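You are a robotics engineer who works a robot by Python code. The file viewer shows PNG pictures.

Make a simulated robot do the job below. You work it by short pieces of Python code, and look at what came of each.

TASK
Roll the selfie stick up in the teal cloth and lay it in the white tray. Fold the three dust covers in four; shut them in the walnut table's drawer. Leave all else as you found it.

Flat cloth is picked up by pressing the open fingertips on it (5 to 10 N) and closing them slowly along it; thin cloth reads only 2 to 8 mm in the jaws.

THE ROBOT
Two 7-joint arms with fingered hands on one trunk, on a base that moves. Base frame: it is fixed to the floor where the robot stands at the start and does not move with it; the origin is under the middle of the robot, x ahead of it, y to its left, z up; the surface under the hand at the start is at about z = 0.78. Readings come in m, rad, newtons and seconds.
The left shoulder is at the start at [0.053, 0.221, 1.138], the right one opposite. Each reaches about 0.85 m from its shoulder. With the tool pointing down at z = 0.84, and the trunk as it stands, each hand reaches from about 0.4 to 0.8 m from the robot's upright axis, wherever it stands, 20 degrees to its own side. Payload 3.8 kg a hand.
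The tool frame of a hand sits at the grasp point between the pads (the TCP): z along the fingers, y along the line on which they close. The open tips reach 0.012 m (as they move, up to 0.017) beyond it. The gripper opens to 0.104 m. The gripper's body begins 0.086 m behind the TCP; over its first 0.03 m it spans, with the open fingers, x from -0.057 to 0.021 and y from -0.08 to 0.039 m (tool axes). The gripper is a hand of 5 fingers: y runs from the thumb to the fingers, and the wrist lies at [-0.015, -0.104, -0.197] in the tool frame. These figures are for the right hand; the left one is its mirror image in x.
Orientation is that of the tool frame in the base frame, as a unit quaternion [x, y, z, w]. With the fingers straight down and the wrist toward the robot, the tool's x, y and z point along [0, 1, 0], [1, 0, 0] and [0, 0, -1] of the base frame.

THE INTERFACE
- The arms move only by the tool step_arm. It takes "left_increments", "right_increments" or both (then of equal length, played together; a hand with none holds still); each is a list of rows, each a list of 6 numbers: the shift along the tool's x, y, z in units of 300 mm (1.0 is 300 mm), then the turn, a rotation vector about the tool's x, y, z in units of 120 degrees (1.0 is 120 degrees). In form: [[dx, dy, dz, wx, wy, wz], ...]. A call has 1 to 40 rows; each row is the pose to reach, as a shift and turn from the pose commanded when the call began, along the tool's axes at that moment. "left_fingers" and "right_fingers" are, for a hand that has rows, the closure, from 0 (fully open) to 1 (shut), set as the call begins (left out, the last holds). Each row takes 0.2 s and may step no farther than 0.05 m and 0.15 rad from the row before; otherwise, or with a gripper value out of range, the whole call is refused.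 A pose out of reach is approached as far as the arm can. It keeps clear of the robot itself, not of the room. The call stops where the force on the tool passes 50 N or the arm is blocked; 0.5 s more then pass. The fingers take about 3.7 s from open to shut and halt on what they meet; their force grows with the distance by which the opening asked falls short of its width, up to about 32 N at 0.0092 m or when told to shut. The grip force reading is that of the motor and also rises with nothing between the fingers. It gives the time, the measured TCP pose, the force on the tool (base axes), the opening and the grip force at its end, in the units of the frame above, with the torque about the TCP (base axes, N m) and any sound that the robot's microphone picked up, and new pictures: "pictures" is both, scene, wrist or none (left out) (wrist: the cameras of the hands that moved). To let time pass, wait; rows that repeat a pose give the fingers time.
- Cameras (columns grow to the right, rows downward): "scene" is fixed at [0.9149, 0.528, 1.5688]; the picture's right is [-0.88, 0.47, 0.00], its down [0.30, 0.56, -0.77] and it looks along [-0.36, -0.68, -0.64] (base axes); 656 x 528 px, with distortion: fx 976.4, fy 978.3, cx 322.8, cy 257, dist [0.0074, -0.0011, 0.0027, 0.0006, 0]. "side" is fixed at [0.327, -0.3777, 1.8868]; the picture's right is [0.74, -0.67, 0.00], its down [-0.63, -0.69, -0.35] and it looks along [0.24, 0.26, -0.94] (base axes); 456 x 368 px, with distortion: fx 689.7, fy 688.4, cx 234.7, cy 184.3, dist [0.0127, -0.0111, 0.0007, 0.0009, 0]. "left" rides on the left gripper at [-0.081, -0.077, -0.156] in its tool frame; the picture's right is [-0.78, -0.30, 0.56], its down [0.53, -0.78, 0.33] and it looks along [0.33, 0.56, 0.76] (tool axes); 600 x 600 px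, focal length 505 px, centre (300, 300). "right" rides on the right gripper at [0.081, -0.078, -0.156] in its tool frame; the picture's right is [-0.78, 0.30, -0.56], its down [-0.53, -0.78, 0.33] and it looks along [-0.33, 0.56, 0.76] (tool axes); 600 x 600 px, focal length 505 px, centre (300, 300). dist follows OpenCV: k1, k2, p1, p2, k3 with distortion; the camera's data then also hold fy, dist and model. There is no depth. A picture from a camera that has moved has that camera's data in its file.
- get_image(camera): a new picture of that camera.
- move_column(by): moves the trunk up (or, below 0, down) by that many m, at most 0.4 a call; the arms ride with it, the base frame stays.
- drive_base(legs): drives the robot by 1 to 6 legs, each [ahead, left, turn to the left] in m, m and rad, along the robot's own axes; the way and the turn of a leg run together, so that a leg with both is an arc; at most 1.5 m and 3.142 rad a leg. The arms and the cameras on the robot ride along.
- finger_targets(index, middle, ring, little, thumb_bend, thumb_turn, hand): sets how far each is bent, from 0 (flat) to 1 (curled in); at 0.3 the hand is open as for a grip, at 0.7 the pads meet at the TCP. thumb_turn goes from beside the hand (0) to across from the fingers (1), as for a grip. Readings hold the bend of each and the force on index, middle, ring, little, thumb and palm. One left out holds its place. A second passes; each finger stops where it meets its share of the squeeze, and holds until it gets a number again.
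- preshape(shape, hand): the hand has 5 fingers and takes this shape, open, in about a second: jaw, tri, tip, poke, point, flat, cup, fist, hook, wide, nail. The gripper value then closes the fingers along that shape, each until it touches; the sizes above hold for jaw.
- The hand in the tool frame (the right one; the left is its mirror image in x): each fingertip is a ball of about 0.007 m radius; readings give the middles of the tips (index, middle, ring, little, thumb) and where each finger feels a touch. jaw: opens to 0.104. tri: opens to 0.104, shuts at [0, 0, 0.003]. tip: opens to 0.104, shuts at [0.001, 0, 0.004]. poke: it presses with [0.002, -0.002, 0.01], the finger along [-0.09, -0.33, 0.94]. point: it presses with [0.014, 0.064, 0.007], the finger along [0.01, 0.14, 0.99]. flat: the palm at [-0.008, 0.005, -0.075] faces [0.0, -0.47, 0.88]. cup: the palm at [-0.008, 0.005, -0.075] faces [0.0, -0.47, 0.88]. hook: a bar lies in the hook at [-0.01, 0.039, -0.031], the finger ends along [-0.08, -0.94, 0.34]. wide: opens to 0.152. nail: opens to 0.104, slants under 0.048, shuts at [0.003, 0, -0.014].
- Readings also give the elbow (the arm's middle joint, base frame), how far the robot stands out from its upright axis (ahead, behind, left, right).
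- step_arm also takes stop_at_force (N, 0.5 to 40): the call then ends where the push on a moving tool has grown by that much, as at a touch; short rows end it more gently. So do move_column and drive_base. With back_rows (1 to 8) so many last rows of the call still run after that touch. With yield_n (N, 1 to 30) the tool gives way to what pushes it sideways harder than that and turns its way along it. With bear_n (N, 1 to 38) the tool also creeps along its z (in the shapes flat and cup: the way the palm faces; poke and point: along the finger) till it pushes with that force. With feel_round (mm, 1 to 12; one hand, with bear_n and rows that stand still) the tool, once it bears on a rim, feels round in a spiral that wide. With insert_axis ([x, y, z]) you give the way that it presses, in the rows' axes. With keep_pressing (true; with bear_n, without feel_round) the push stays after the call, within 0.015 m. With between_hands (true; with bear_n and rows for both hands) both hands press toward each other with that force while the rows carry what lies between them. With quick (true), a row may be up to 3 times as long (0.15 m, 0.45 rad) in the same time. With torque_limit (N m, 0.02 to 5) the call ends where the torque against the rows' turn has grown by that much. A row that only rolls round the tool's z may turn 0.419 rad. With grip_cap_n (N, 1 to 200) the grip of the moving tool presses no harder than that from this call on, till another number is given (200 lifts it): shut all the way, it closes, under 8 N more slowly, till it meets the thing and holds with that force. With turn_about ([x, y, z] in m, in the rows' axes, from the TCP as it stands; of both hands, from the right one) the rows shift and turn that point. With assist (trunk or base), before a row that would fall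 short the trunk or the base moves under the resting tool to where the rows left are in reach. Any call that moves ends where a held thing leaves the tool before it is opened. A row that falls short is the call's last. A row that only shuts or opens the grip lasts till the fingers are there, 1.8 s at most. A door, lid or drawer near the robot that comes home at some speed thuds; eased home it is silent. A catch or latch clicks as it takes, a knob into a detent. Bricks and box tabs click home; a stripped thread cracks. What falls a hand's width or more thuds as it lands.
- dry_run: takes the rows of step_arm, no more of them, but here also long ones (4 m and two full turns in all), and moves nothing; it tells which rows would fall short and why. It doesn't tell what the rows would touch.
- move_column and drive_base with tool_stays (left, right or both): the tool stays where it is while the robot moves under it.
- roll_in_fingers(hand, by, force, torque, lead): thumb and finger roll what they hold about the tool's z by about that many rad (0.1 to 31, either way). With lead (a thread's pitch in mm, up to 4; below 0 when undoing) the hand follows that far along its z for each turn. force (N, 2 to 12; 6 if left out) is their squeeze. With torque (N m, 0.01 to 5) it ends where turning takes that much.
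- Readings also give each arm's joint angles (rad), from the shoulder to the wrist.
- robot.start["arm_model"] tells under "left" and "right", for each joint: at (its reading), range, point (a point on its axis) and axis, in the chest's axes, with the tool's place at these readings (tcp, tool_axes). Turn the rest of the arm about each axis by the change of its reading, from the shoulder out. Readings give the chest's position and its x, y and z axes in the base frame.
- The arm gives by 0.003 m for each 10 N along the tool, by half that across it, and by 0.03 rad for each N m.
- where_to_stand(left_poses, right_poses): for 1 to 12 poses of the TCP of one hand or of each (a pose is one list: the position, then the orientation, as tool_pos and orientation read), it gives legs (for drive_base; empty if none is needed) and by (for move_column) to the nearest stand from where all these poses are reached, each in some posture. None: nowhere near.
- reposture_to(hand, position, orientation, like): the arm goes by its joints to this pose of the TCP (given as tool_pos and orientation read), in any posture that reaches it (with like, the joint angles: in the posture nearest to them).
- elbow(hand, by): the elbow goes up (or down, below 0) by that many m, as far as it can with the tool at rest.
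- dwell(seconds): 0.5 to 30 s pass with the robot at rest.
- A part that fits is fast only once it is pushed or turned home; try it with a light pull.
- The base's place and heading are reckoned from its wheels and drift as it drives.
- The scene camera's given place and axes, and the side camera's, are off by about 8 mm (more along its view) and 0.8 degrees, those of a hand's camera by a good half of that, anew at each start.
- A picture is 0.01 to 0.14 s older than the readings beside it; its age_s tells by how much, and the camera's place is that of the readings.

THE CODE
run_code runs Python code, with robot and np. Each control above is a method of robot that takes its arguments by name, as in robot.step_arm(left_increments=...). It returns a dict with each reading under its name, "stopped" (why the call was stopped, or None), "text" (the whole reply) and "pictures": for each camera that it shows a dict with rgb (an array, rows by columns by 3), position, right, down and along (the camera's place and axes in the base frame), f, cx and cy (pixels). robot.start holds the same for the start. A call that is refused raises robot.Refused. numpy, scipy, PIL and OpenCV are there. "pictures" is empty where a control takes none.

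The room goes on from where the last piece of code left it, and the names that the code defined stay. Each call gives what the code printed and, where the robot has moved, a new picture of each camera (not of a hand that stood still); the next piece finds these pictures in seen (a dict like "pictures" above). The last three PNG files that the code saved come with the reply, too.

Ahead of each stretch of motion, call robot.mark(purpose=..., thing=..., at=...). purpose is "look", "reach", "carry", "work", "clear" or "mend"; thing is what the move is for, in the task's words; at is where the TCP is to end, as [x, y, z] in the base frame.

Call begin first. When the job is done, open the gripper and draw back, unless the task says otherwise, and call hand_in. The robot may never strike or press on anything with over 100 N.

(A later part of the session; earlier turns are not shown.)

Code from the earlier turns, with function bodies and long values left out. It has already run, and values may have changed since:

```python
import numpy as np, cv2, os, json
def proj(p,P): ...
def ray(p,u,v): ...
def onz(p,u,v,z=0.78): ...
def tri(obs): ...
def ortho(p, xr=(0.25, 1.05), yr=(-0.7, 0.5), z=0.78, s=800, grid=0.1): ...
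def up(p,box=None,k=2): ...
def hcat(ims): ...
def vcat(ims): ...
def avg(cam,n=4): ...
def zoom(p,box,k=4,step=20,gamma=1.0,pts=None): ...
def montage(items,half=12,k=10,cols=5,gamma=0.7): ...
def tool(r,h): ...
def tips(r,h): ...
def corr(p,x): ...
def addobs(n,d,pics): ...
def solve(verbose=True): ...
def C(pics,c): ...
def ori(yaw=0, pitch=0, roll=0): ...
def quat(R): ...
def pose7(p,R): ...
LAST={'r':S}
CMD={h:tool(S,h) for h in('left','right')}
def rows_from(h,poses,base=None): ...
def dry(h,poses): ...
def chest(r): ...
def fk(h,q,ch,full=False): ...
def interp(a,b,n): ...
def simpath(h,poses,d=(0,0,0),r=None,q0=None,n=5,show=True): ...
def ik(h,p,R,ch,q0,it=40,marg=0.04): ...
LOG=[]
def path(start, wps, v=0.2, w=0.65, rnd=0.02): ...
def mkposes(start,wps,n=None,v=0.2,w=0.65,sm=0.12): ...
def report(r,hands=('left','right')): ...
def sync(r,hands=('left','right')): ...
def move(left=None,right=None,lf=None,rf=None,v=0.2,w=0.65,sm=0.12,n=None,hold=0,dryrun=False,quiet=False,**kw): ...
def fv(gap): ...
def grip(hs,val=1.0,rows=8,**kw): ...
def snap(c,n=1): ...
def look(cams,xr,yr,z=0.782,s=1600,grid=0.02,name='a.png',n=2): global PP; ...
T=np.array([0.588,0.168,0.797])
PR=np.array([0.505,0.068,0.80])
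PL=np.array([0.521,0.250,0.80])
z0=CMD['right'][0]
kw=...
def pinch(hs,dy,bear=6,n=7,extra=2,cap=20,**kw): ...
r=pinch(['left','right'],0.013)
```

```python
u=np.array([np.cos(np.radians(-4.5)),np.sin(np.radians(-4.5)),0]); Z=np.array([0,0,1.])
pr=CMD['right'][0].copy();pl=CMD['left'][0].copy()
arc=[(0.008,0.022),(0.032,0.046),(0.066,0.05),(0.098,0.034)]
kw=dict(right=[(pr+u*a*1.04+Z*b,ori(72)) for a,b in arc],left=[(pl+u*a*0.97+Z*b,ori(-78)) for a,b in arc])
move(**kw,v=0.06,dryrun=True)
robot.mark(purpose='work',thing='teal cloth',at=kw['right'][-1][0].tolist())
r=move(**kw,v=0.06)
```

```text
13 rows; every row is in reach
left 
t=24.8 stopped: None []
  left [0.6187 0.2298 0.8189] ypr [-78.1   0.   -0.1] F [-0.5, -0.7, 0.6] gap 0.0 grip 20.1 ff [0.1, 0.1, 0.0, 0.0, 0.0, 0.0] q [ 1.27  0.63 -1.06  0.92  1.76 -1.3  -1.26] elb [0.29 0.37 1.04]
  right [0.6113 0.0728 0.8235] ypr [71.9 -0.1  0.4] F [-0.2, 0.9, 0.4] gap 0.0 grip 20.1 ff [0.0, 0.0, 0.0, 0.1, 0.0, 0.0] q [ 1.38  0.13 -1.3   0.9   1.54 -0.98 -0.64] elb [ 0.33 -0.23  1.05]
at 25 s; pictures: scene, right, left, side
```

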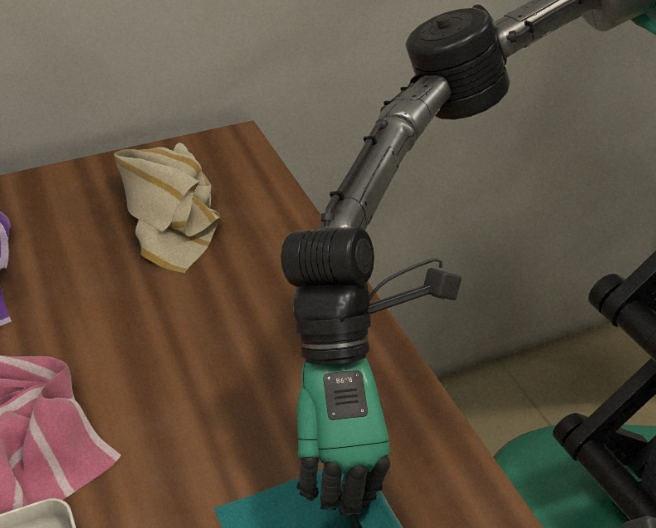

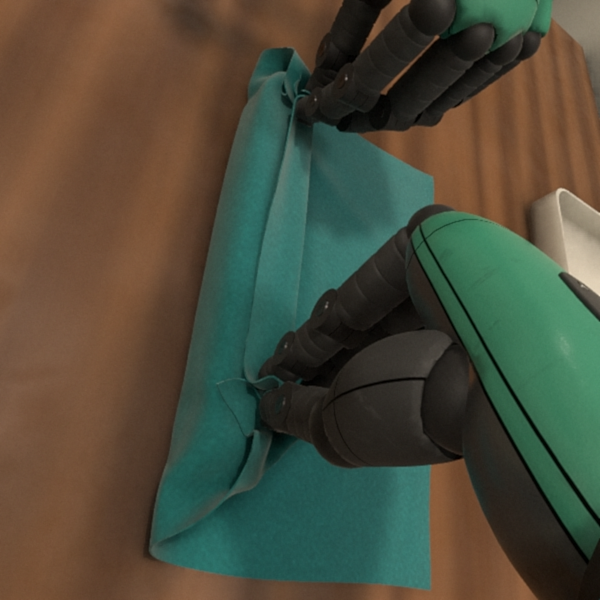

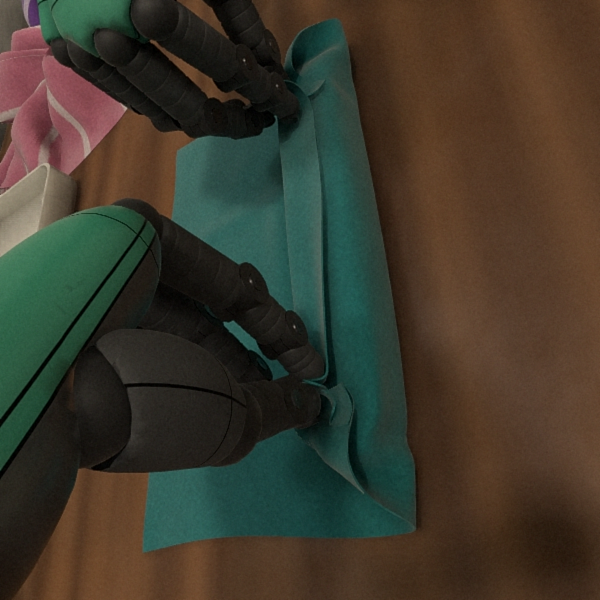

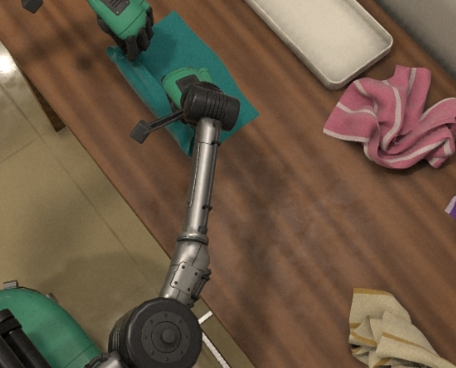

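```python
sync(LAST['r'])
look(['right','left'],(0.52,0.78),(-0.03,0.33),z=0.809,s=2000)
hcat([zoom(PP['right'],(130,30,380,590),2,step=0,gamma=0.6),zoom(PP['left'],(220,0,470,560),2,step=0,gamma=0.6)]).save('b.png')
```

```text
at 25 s; pictures: a.png, b.png
```

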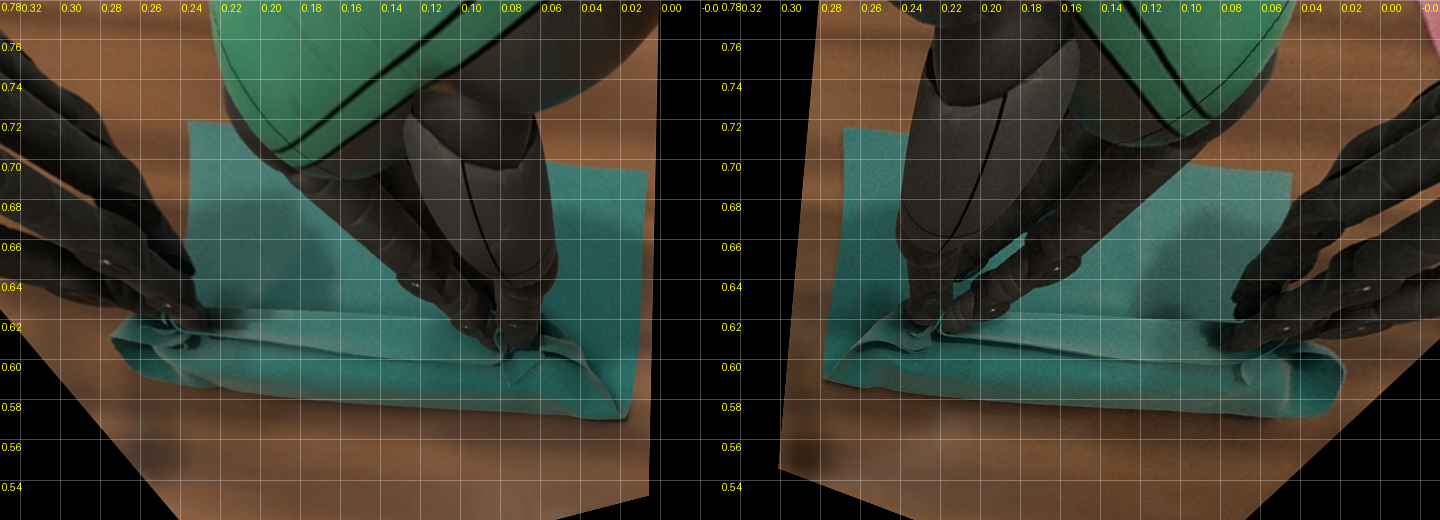

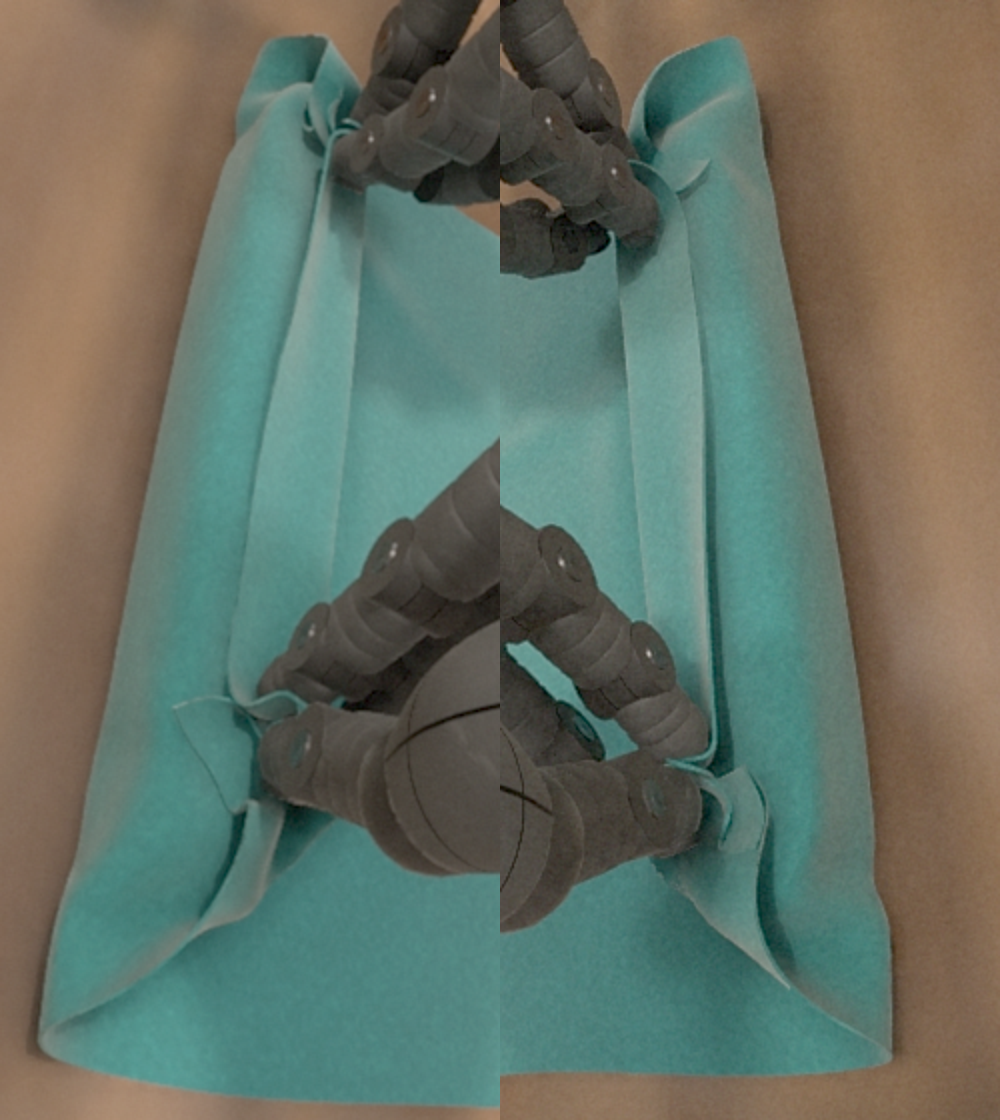

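```python
pr,Rr=CMD['right'];pl,Rl=CMD['left']
robot.mark(purpose='clear',thing='teal cloth',at=(pr+u*0.015).tolist())
r=move(right=[(pr+u*0.016-Rr[:,1]*0.014-Z*0.001,Rr)],left=[(pl+u*0.016-Rl[:,1]*0.014-Z*0.001,Rl)],n=6,lf=fv(0.032),rf=fv(0.032))
pr,Rr=CMD['right'];pl,Rl=CMD['left']
kw=dict(right=[(pr+u*0.01+[0,-0.01,0.035],Rr,0.08),([0.62,-0.11,0.86],ori(72))],left=[(pl+u*0.01+Z*0.035,Rl,0.08),([0.49,0.175,0.86],ori(-4.5,-16))])
move(**kw,dryrun=True)
robot.mark(purpose='reach',thing='teal cloth',at=[0.49,0.175,0.86])
r=move(**kw,v=0.15)
look(['side','right','left'],(0.52,0.78),(-0.03,0.33),z=0.8,s=2000)
```

```text
t=26.1 stopped: None []
  left [0.6317 0.2423 0.8177] ypr [-78.1   0.   -0.1] F [-0.1, -0.2, 0.1] gap 0.0328 grip 0.1 ff [0.0, 0.1, 0.0, 0.1, 0.0, 0.0] q [ 1.31  0.57 -1.05  0.76  1.76 -1.33 -1.35] elb [0.3  0.36 1.05]
  right [0.6225 0.058  0.8232] ypr [71.9 -0.1  0.2] F [0.3, 0.0, 0.1] gap 0.0322 grip 0.0 ff [0.0, 0.0, 0.1, 0.0, 0.0, 0.1] q [ 1.38  0.13 -1.27  0.85  1.56 -1.   -0.7 ] elb [ 0.33 -0.23  1.05]
15 rows; every row is in reach
left 
t=29.6 stopped: None []
  left [0.4895 0.1746 0.8595] ypr [ -4.2 -16.   -0.4] F [0.3, -0.1, -0.2] gap 0.0328 grip 0.0 ff [0.1, 0.0, 0.1, 0.1, 0.0, 0.0] q [ 0.86  1.15 -1.08  2.31  0.28 -1.11  1.22] elb [0.16 0.48 1.04]
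  right [ 0.6204 -0.1099  0.8609] ypr [71.9  0.   0. ] F [0.2, 0.3, 0.0] gap 0.0322 grip 0.0 ff [0.0, 0.1, 0.0, 0.0, 0.0, 0.0] q [ 1.37  0.56 -1.2   1.14  1.69 -1.14 -0.83] elb [ 0.3  -0.35  1.06]
at 30 s; pictures: scene, right, left, side, a.png
```

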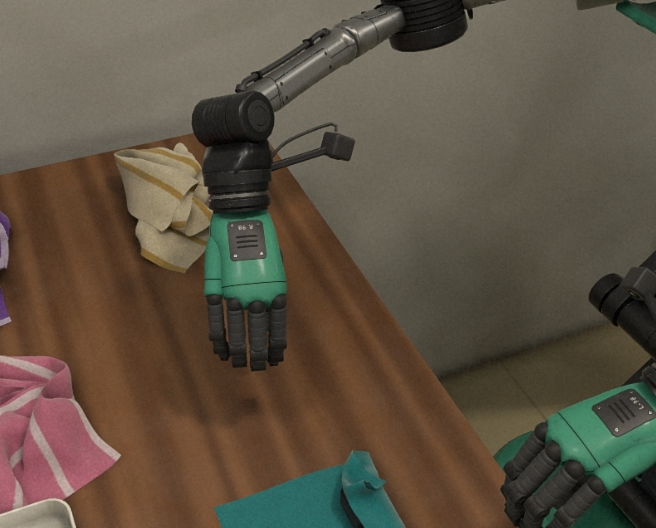

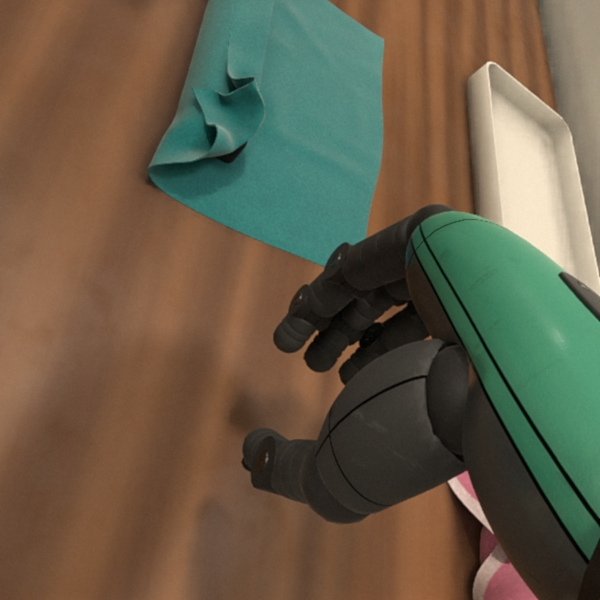

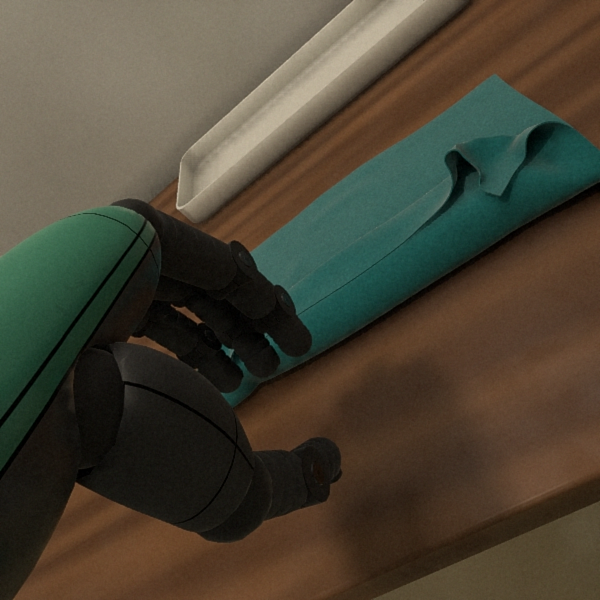

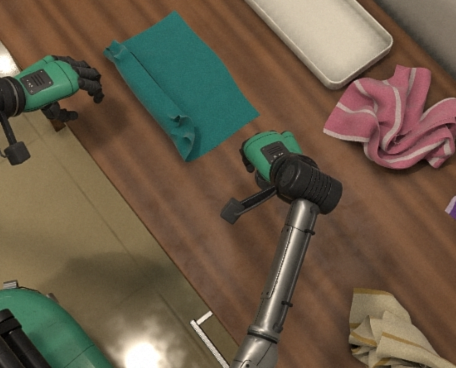

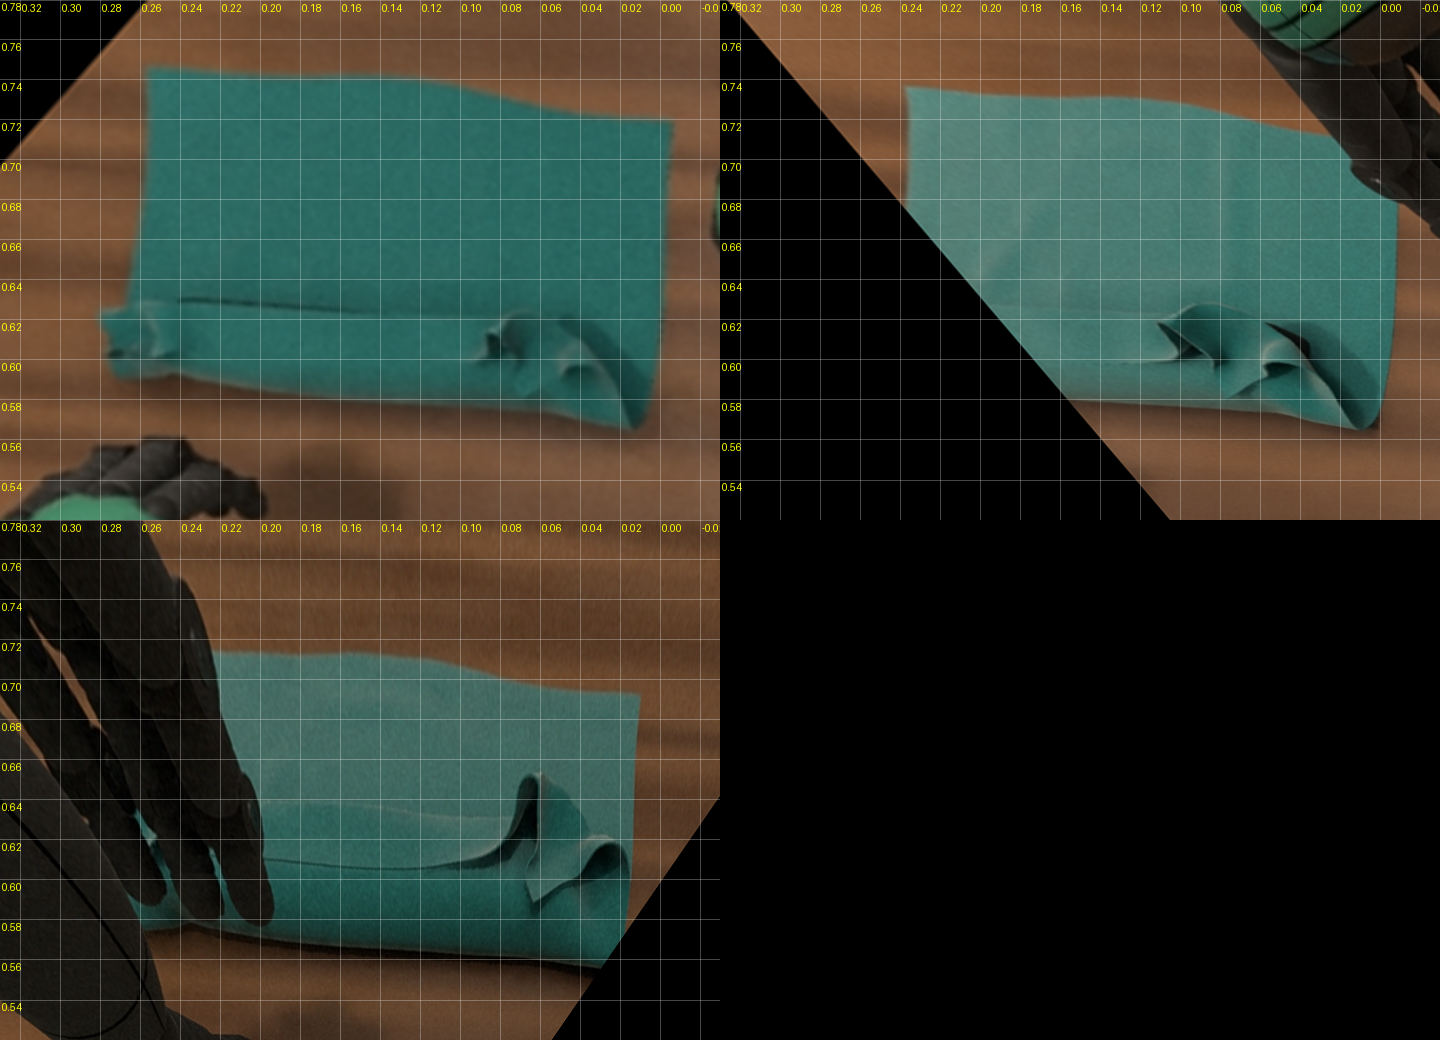

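```python
robot.mark(purpose='reach',thing='teal cloth',at=[0.49,0.175,0.79])
r=robot.preshape(shape='flat',hand='left'); LAST['r']=r; report(r,['left'])
print(r['left_fingertips'],r['left_bend']); print(tips(r,'left'))
PP={c:snap(c) for c in('side','scene','left','right')}
hcat([zoom(PP['side'],(0,0,220,200),3,step=0,gamma=0.7),zoom(PP['scene'],(420,330,656,528),3,step=0,gamma=0.7)]).save('a.png')
```

```text
t=30.5 stopped: None []
  left [0.4898 0.1743 0.86  ] ypr [ -4.3 -15.9  -0.3] F [0.5, -0.1, -0.1] gap 0.096 grip 0.1 ff [0.0, 0.0, 0.0, 0.1, 0.1, 0.0] q [ 0.86  1.15 -1.08  2.31  0.28 -1.11  1.22] elb [0.16 0.48 1.04]
[[-0.0109, 0.0918, -0.0205], [0.0109, 0.1025, -0.0163], [0.0316, 0.093, -0.0191], [0.0539, 0.0704, -0.0315], [-0.0468, 0.0538, -0.0458]] [0.05, 0.02, 0.04, 0.1, 0.33, 0.12]
[[0.5714 0.1573 0.9049]
 [0.5845 0.1782 0.9037]
 [0.5762 0.1996 0.9037]
 [0.5529 0.2238 0.9093]
 [0.5253 0.1249 0.919 ]]
at 31 s; pictures: scene, left, side, a.png
```

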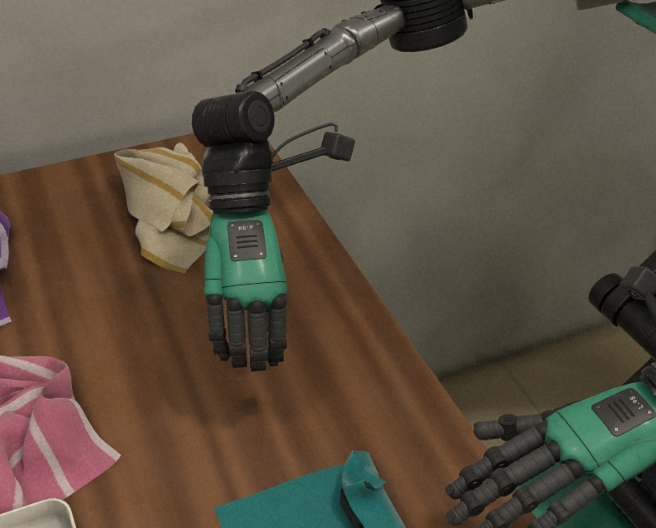

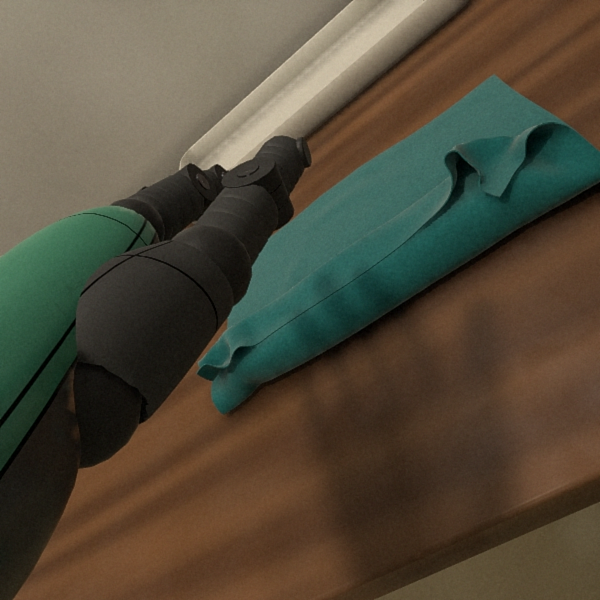

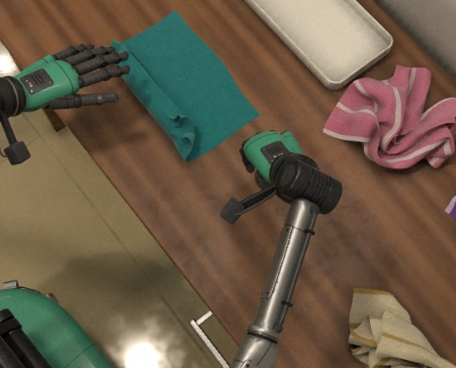

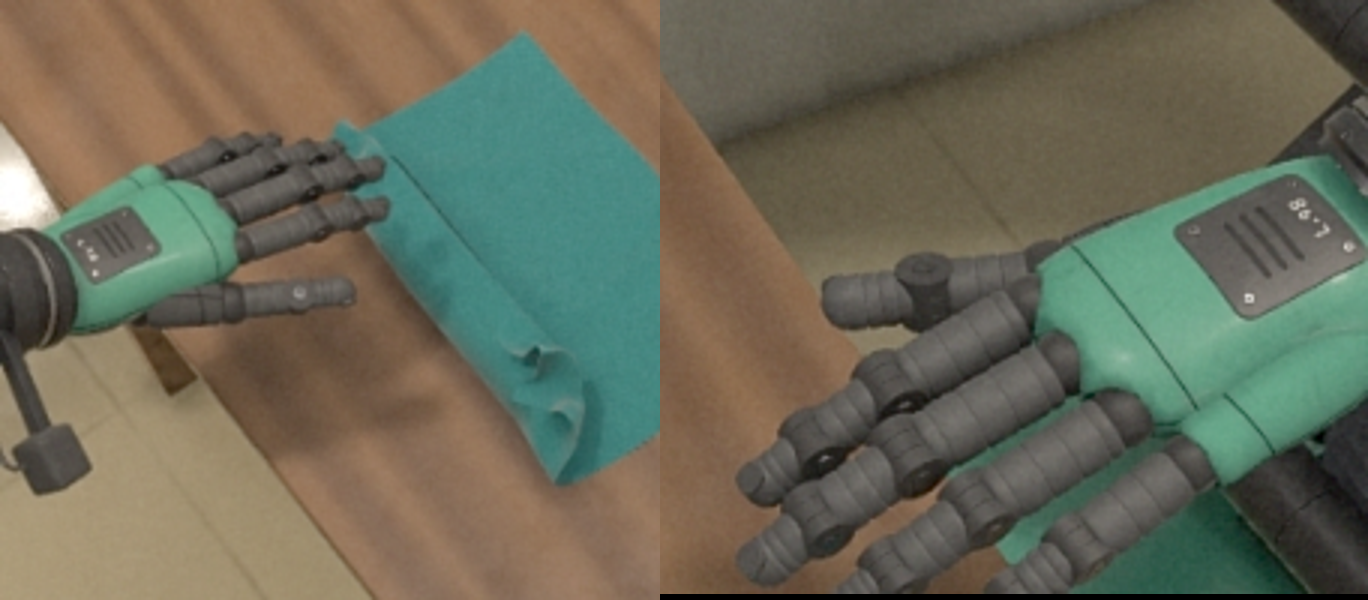

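```python
RF=ori(-4.5,-16)
A=np.array([0.526,0.157,0.779])
kw=dict(left=[(A+[-0.008,0,0.012],RF),(A,RF,0.05)])
move(**kw,dryrun=True)
robot.mark(purpose='reach',thing='teal cloth',at=[0.526,0.157,0.768])
r=move(**kw,v=0.12)
r=move(left=[(A+[0.003,0,-0.018],RF)],v=0.02,sm=0.03,stop_at_force=2.0)
print(tips(r,'left'),r.get('left_touch'))
```

```text
6 rows; every row is in reach
left 
t=32.2 stopped: None []
  left [0.5259 0.157  0.779 ] ypr [ -4.4 -15.9  -0.3] F [0.1, -0.1, 0.0] gap 0.096 grip 0.0 ff [0.0, 0.0, 0.0, 0.0, 0.1, 0.0] q [ 0.78  0.95 -1.14  2.03  0.1  -0.99  1.23] elb [0.18 0.44 0.99]
t=33.8 stopped: None []
  left [0.5289 0.1568 0.7609] ypr [ -4.4 -15.9  -0.3] F [0.4, -0.1, 0.0] gap 0.096 grip 0.1 ff [0.1, 0.2, 0.1, 0.0, 0.1, 0.0] q [ 0.78  0.94 -1.17  1.99  0.06 -0.96  1.26] elb [0.18 0.44 0.99]
[[0.6128 0.1379 0.8103]
 [0.6255 0.1611 0.8092]
 [0.6192 0.1825 0.8105]
 [0.5951 0.2075 0.8161]
 [0.5666 0.1144 0.8217]] None
at 34 s; pictures: scene, left, side
```

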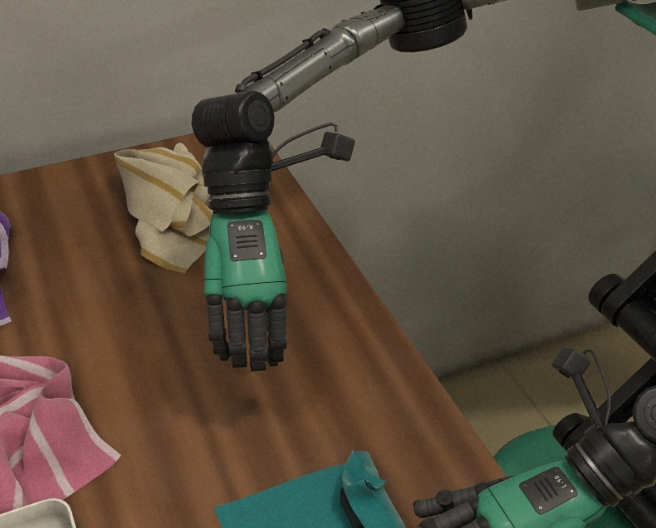

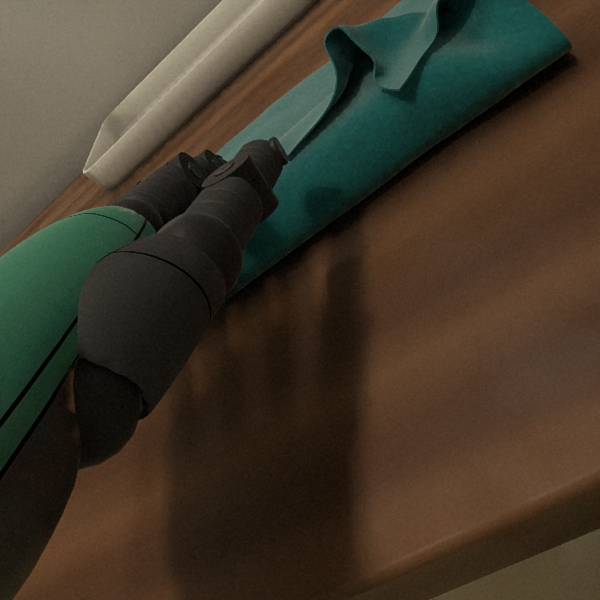

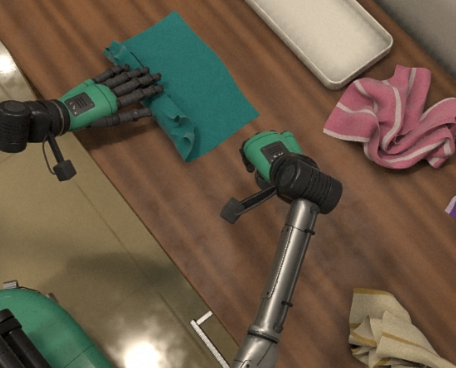

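```python
def stroke(h,d,n,bear,pre=0,post=0,**kw):
    p,R=CMD[h]; dl=R.T@np.asarray(d)/0.3
    rows=[[0]*6]*pre+[list(dl*(i+1)/n)+[0,0,0] for i in range(n)]+[list(dl)+[0,0,0]]*post
    r=robot.step_arm(**{h+'_increments':[[float(x) for x in w] for w in rows]},bear_n=bear,**kw); LAST['r']=r; LOG.append(r['text']); sync(r,[h]); report(r,[h])
    print(r.get(h+'_touch'),r[h+'_moment']); return r
robot.mark(purpose='work',thing='teal cloth',at=[0.575,0.153,0.755])
r=stroke('left',u*0.045-Z*0.003,12,5,pre=3)
print(tips(r,'left'))
PP={c:snap(c) for c in('side','scene','left','right')}
hcat([zoom(PP['right'],(100,0,420,280),2,step=0,gamma=0.7),zoom(PP['scene'],(260,400,520,528),3,step=0,gamma=0.7)]).save('a.png')
ortho(PP['side'],(0.52,0.78),(-0.03,0.33),z=0.8,s=2000,grid=0.02).save('b.png')
```

```text
t=37.3 stopped: None []
  left [0.5713 0.1534 0.7499] ypr [ -4.4 -16.8   0.1] F [-0.7, 0.4, 5.5] gap 0.0 grip 0.1 ff [0.0, 0.0, 0.1, 0.2, 0.1, 0.0] q [ 0.83  0.83 -1.16  1.81  0.08 -0.89  1.21] elb [0.2  0.42 0.98]
None [0.1, -0.34, 0.02]
[[0.6549 0.1347 0.8011]
 [0.6678 0.1565 0.7993]
 [0.659  0.1801 0.8008]
 [0.637  0.2032 0.8075]
 [0.609  0.1096 0.8115]]
at 38 s; pictures: scene, left, side, a.png, b.png
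```

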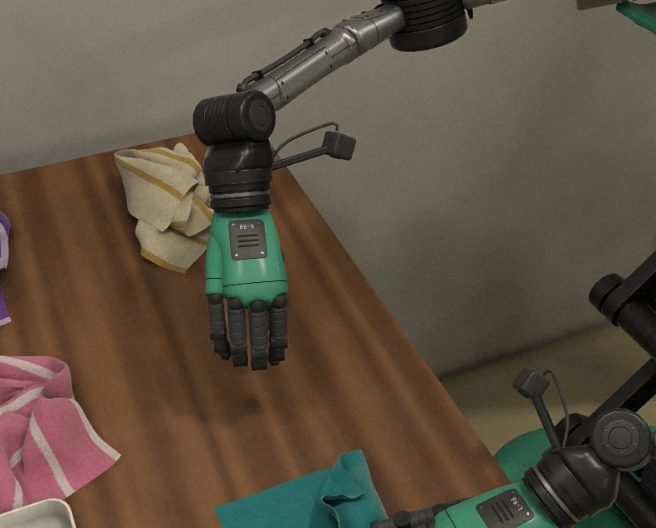

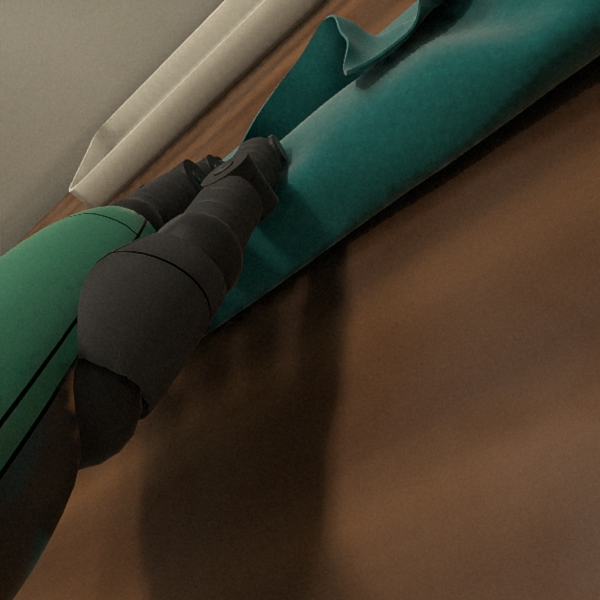

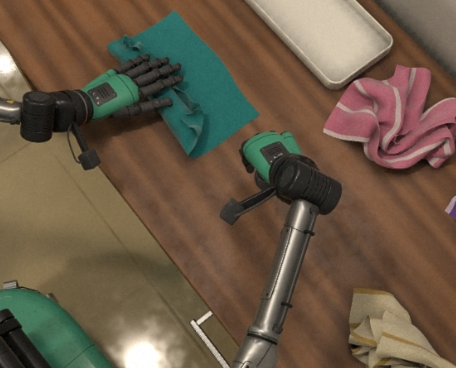

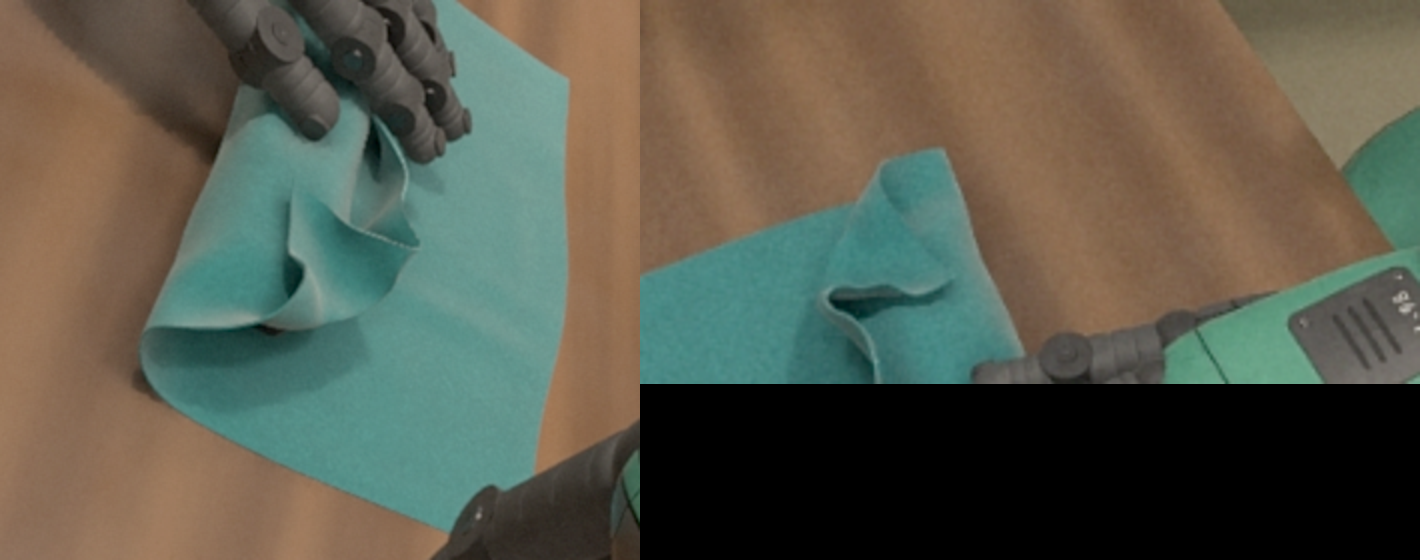

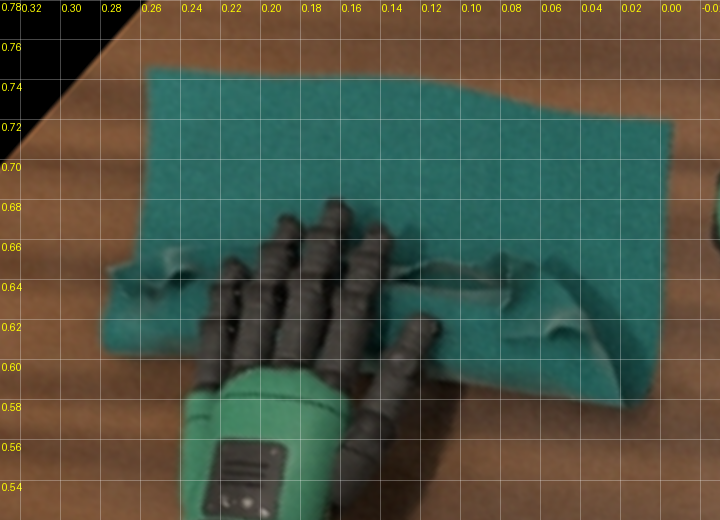

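```python
def stroke2(h,d,n,bear,R1=None,about=None,pre=0,post=0,**kw):
    p,R=CMD[h]; R1=R if R1 is None else R1
    c=np.zeros(3) if about is None else np.asarray(about)   # tool-frame point that follows the straight line
    poses=[(p,R)]*pre
    for i,(_,Ri) in enumerate(interp((p,R),(p,R1),n)):
        poses.append((p+R@c+np.asarray(d)*(i+1)/n-Ri@c,Ri))
    poses+=[poses[-1]]*post
    r=robot.step_arm(**{h+'_increments':rows_from(h,poses)},bear_n=bear,**kw); LAST['r']=r; LOG.append(r['text']); sync(r,[h]); report(r,[h])
    print(r.get(h+'_touch'),r[h+'_moment'],'\n',tips(r,h)); return r
robot.mark(purpose='work',thing='teal cloth',at=[0.665,0.146,0.74])
r=stroke2('left',u*0.085-Z*0.004,17,5,R1=ori(-4.5,-21),about=[0.01,0.05,-0.04])
PP={c:snap(c) for c in('side','scene','left','right')}
hcat([zoom(PP['right'],(100,0,420,280),2,step=0,gamma=0.7),zoom(PP['scene'],(200,400,460,528),3,step=0,gamma=0.7)]).save('a.png')
ortho(PP['side'],(0.52,0.82),(-0.03,0.33),z=0.8,s=2000,grid=0.02).save('b.png')
```

```text
t=41.4 stopped: None []
  left [0.6595 0.1458 0.7441] ypr [ -4.7 -20.7  -0.6] F [-1.1, 0.1, 6.0] gap 0.0 grip 0.1 ff [0.0, 0.1, 0.1, 0.0, 0.3, 0.0] q [ 0.92  0.62 -1.14  1.43  0.08 -0.7   1.13] elb [0.24 0.37 0.96]
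[None, None, None, None, [-0.0353, 0.0516, -0.0426]] [-0.25, -0.25, -0.05] 
 [[0.7393 0.1274 0.8011]
 [0.7526 0.1491 0.7997]
 [0.7438 0.1727 0.8002]
 [0.723  0.1967 0.8043]
 [0.6937 0.1083 0.8085]]
at 42 s; pictures: scene, left, side, a.png, b.png
```

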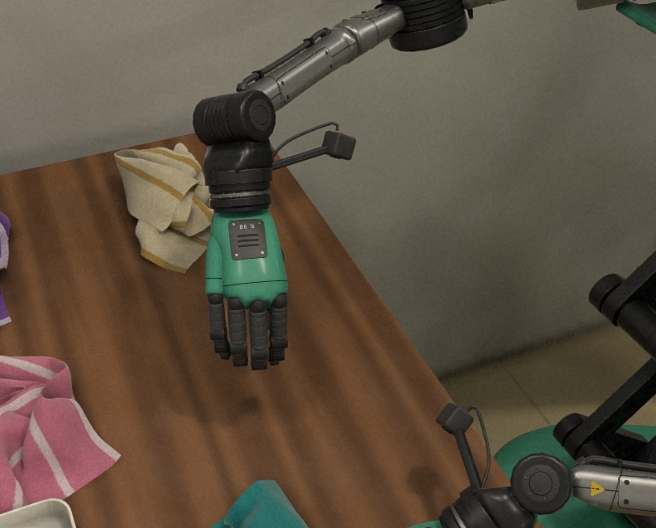

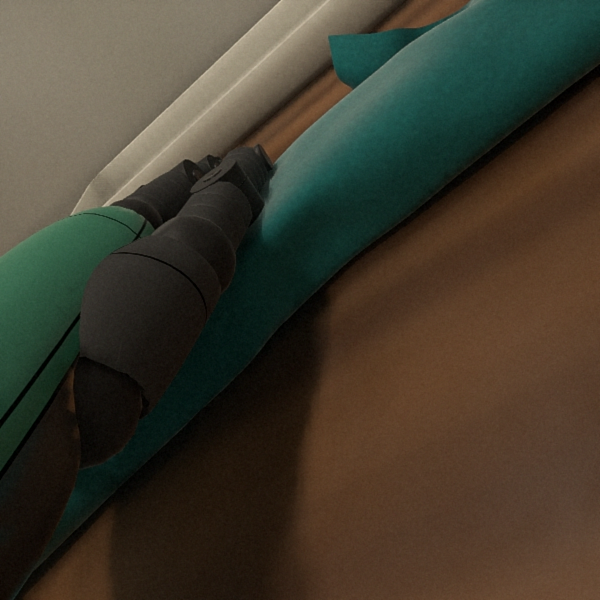

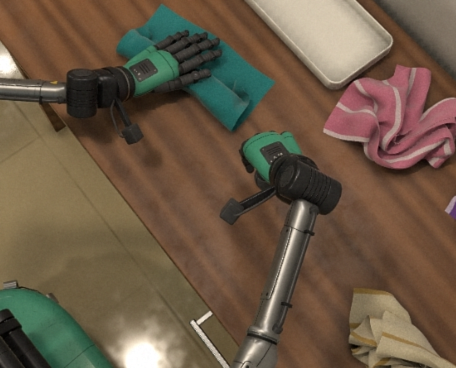

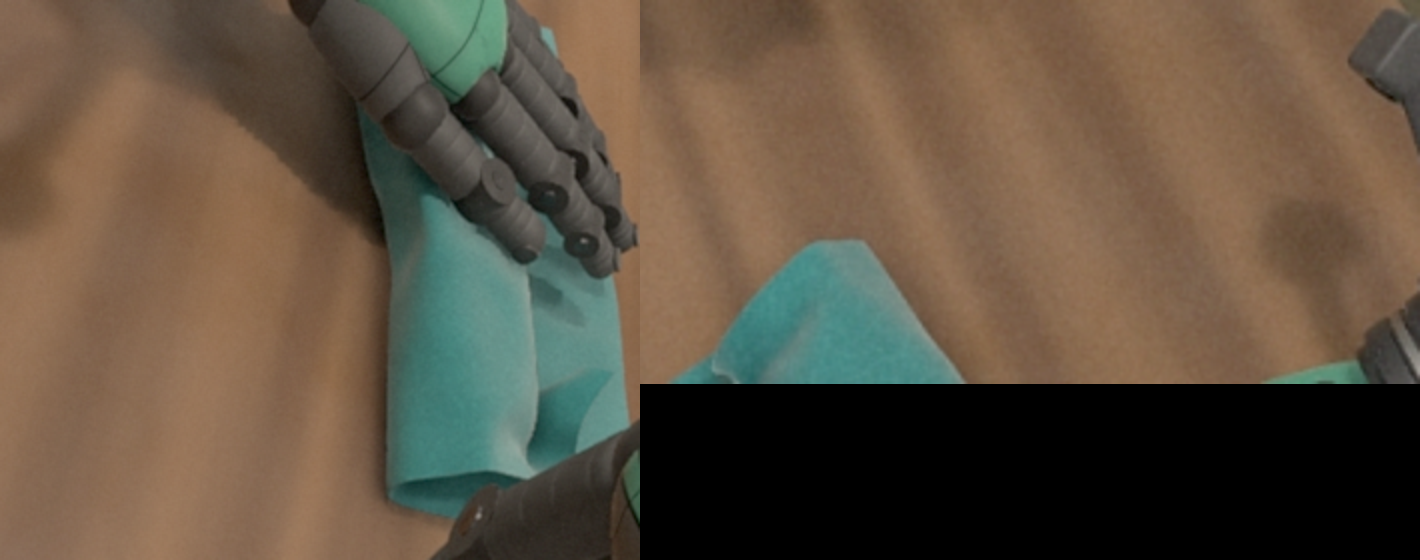

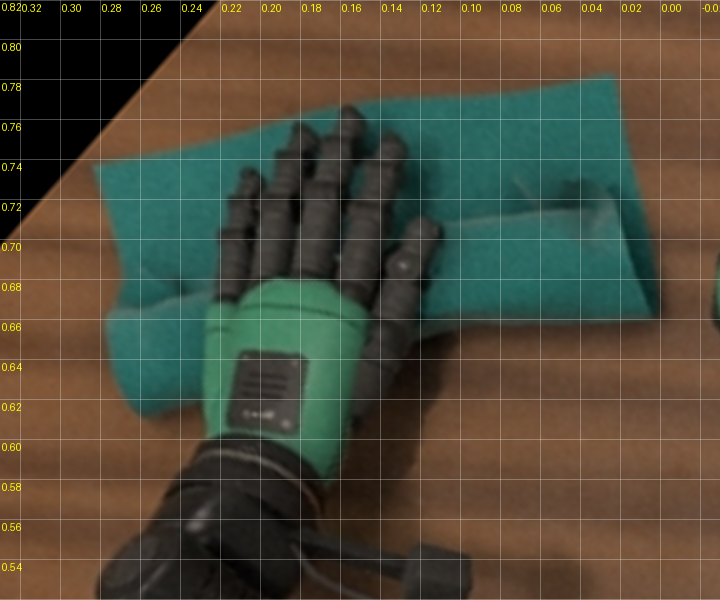

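```python
def unit(a): return np.array([np.cos(np.radians(a)),np.sin(np.radians(a)),0])
p,R=CMD['left']
RF=ori(10,-18); u2=unit(10)
ixt=np.array([-0.0109,0.0918,-0.0205])
A=np.array([0.668,0.142,0.835])-RF@ixt
kw=dict(left=[(p+Z*0.035,R,0.08),(A+Z*0.003,RF)])
move(**kw,dryrun=True)
robot.mark(purpose='reach',thing='teal cloth',at=A.tolist())
r=move(**kw,v=0.12); sync(r,['left'])
r=robot.finger_targets(thumb_bend=0.0,thumb_turn=0.0,hand='left'); LAST['r']=r; report(r,['left']); print(r['left_fingertips'],r['left_bend'],r['left_shape'],'\n',tips(r,'left'))
PP={c:snap(c) for c in('side','scene','left','right')}
hcat([zoom(PP['right'],(100,0,420,280),2,step=0,gamma=0.7),zoom(PP['scene'],(200,400,460,528),3,step=0,gamma=0.7)]).save('a.png')
ortho(PP['side'],(0.52,0.82),(-0.03,0.33),z=0.8,s=2000,grid=0.02).save('b.png')
```

```text
7 rows; every row is in reach
left 
t=44.0 stopped: None []
  left [0.5873 0.1387 0.7866] ypr [ 10.1 -17.6   0.7] F [0.3, 0.0, -0.3] gap 0.0 grip 0.1 ff [0.0, 0.0, 0.0, 0.1, 0.0, 0.0] q [ 0.85  0.66 -1.1   1.8  -0.   -1.24  1.3 ] elb [0.22 0.38 0.96]
t=45.2 stopped: None []
  left [0.5873 0.1387 0.7865] ypr [ 10.1 -17.6   0.7] F [0.1, 0.0, -0.2] gap 0.1256 grip 0.0 ff [0.0, 0.0, 0.2, 0.0, 0.0, 0.0] q [ 0.85  0.66 -1.1   1.8   0.   -1.24  1.3 ] elb [0.22 0.38 0.96]
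[[-0.0121, 0.096, -0.0245], [0.0106, 0.1062, -0.0194], [0.0334, 0.0964, -0.0239], [0.0555, 0.0766, -0.036], [-0.1016, -0.0018, -0.0682]] [0.0, 0.0, 0.0, 0.0, 0.33, 0.06] fingers 
 [[0.6723 0.1412 0.8388]
 [0.6793 0.1656 0.8372]
 [0.6647 0.1861 0.8388]
 [0.6386 0.2038 0.8446]
 [0.5836 0.0341 0.8498]]
at 45 s; pictures: scene, left, side, a.png, b.png
```

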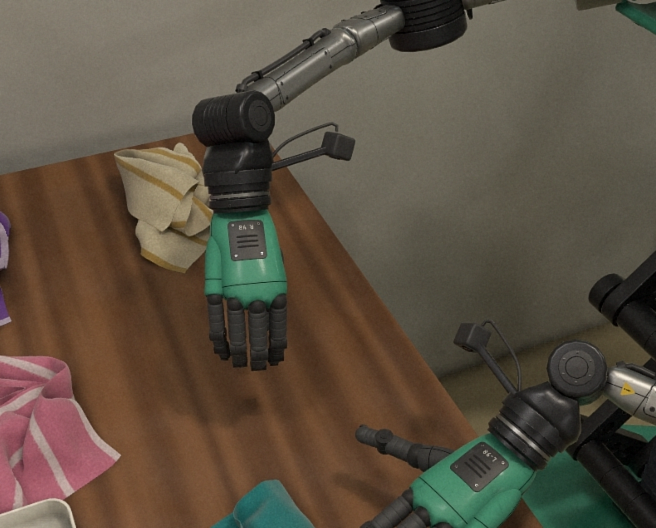

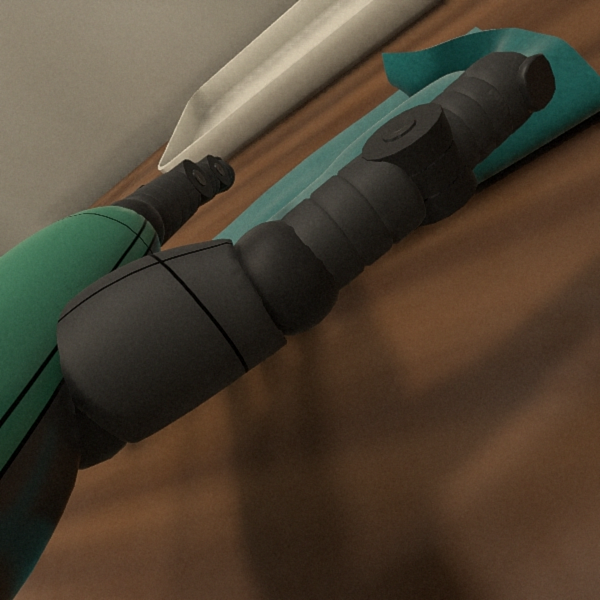

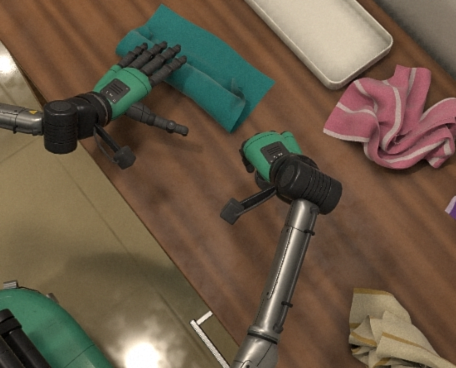

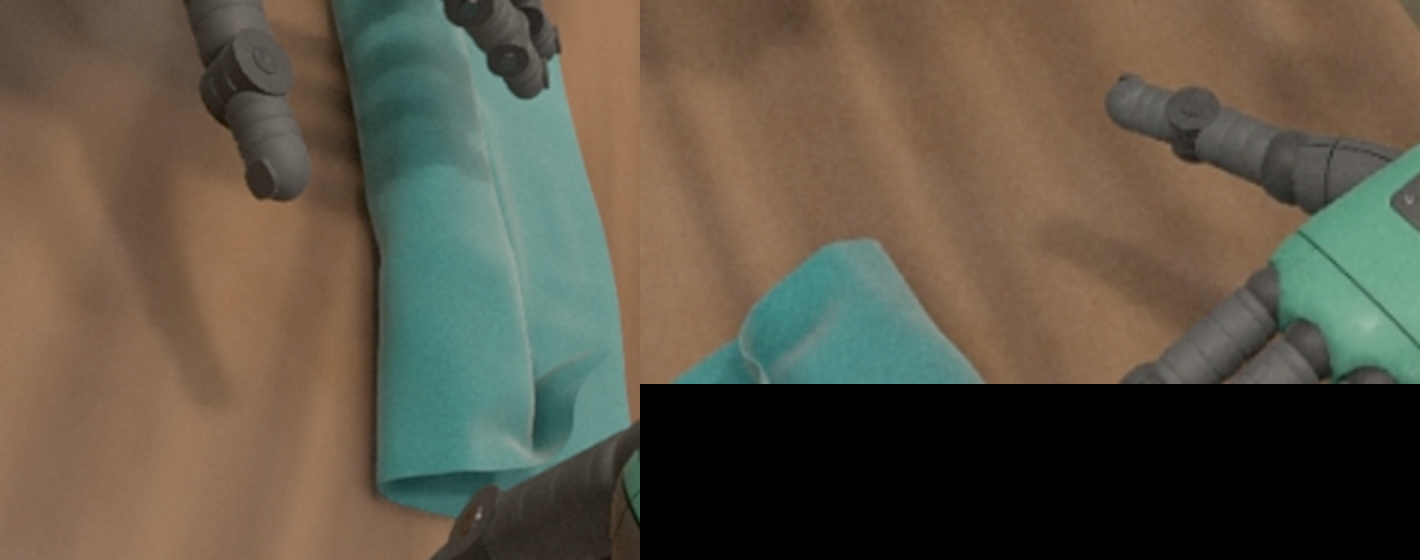

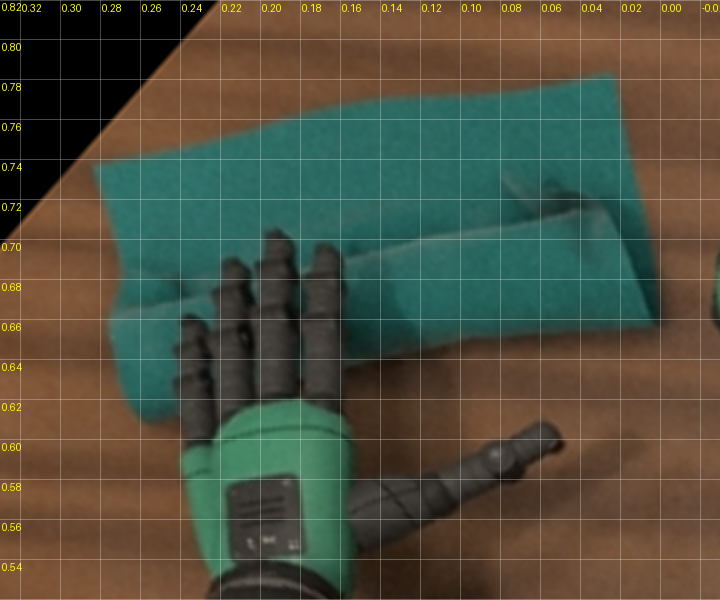

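```python
sync(LAST['r'],['left']); p,R=CMD['left']
robot.mark(purpose='work',thing='teal cloth',at=(p+u2*0.14-Z*0.04).tolist())
r=move(left=[(p+u2*0.008+[0,-0.008,-0.029],ori(10,-19))],v=0.05,sm=0.05)
r=stroke2('left',u2*0.12-Z*0.006,24,5,R1=ori(10,-22),about=[0.01,0.06,-0.04],pre=2)
PP={c:snap(c) for c in('side','scene','left','right')}
hcat([zoom(PP['right'],(150,0,470,280),2,step=0,gamma=0.7),zoom(PP['scene'],(140,400,400,528),3,step=0,gamma=0.7)]).save('a.png')
ortho(PP['side'],(0.58,0.9),(-0.03,0.33),z=0.8,s=2000,grid=0.02).save('b.png')
```

```text
t=46.4 stopped: None []
  left [0.5953 0.1315 0.7575] ypr [ 10.2 -18.7   0.2] F [0.1, 0.0, 0.1] gap 0.1676 grip 0.1 ff [0.0, 0.0, 0.0, 0.0, 0.1, 0.1] q [ 0.82  0.61 -1.12  1.7  -0.08 -1.17  1.34] elb [0.22 0.37 0.95]
t=48.3 stopped: stopped in row 8 (left hand): the held thing left the tool; the commanded pose is now the measured one []
  left [0.6166 0.1358 0.75  ] ypr [ 10.3 -19.4  -0.1] F [0.2, -0.1, -0.2] gap 0.1679 grip 0.0 ff [0.0, 0.0, 0.1, 0.0, 0.0, 0.0] q [ 0.83  0.58 -1.11  1.6  -0.09 -1.1   1.34] elb [0.23 0.36 0.95]
None [0.0, -0.01, 0.02] 
 [[0.6998 0.14   0.8044]
 [0.7069 0.163  0.8036]
 [0.6923 0.1836 0.8045]
 [0.666  0.2013 0.8093]
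 [0.5649 0.0174 0.8198]]
at 48 s; pictures: scene, left, side, a.png, b.png
```

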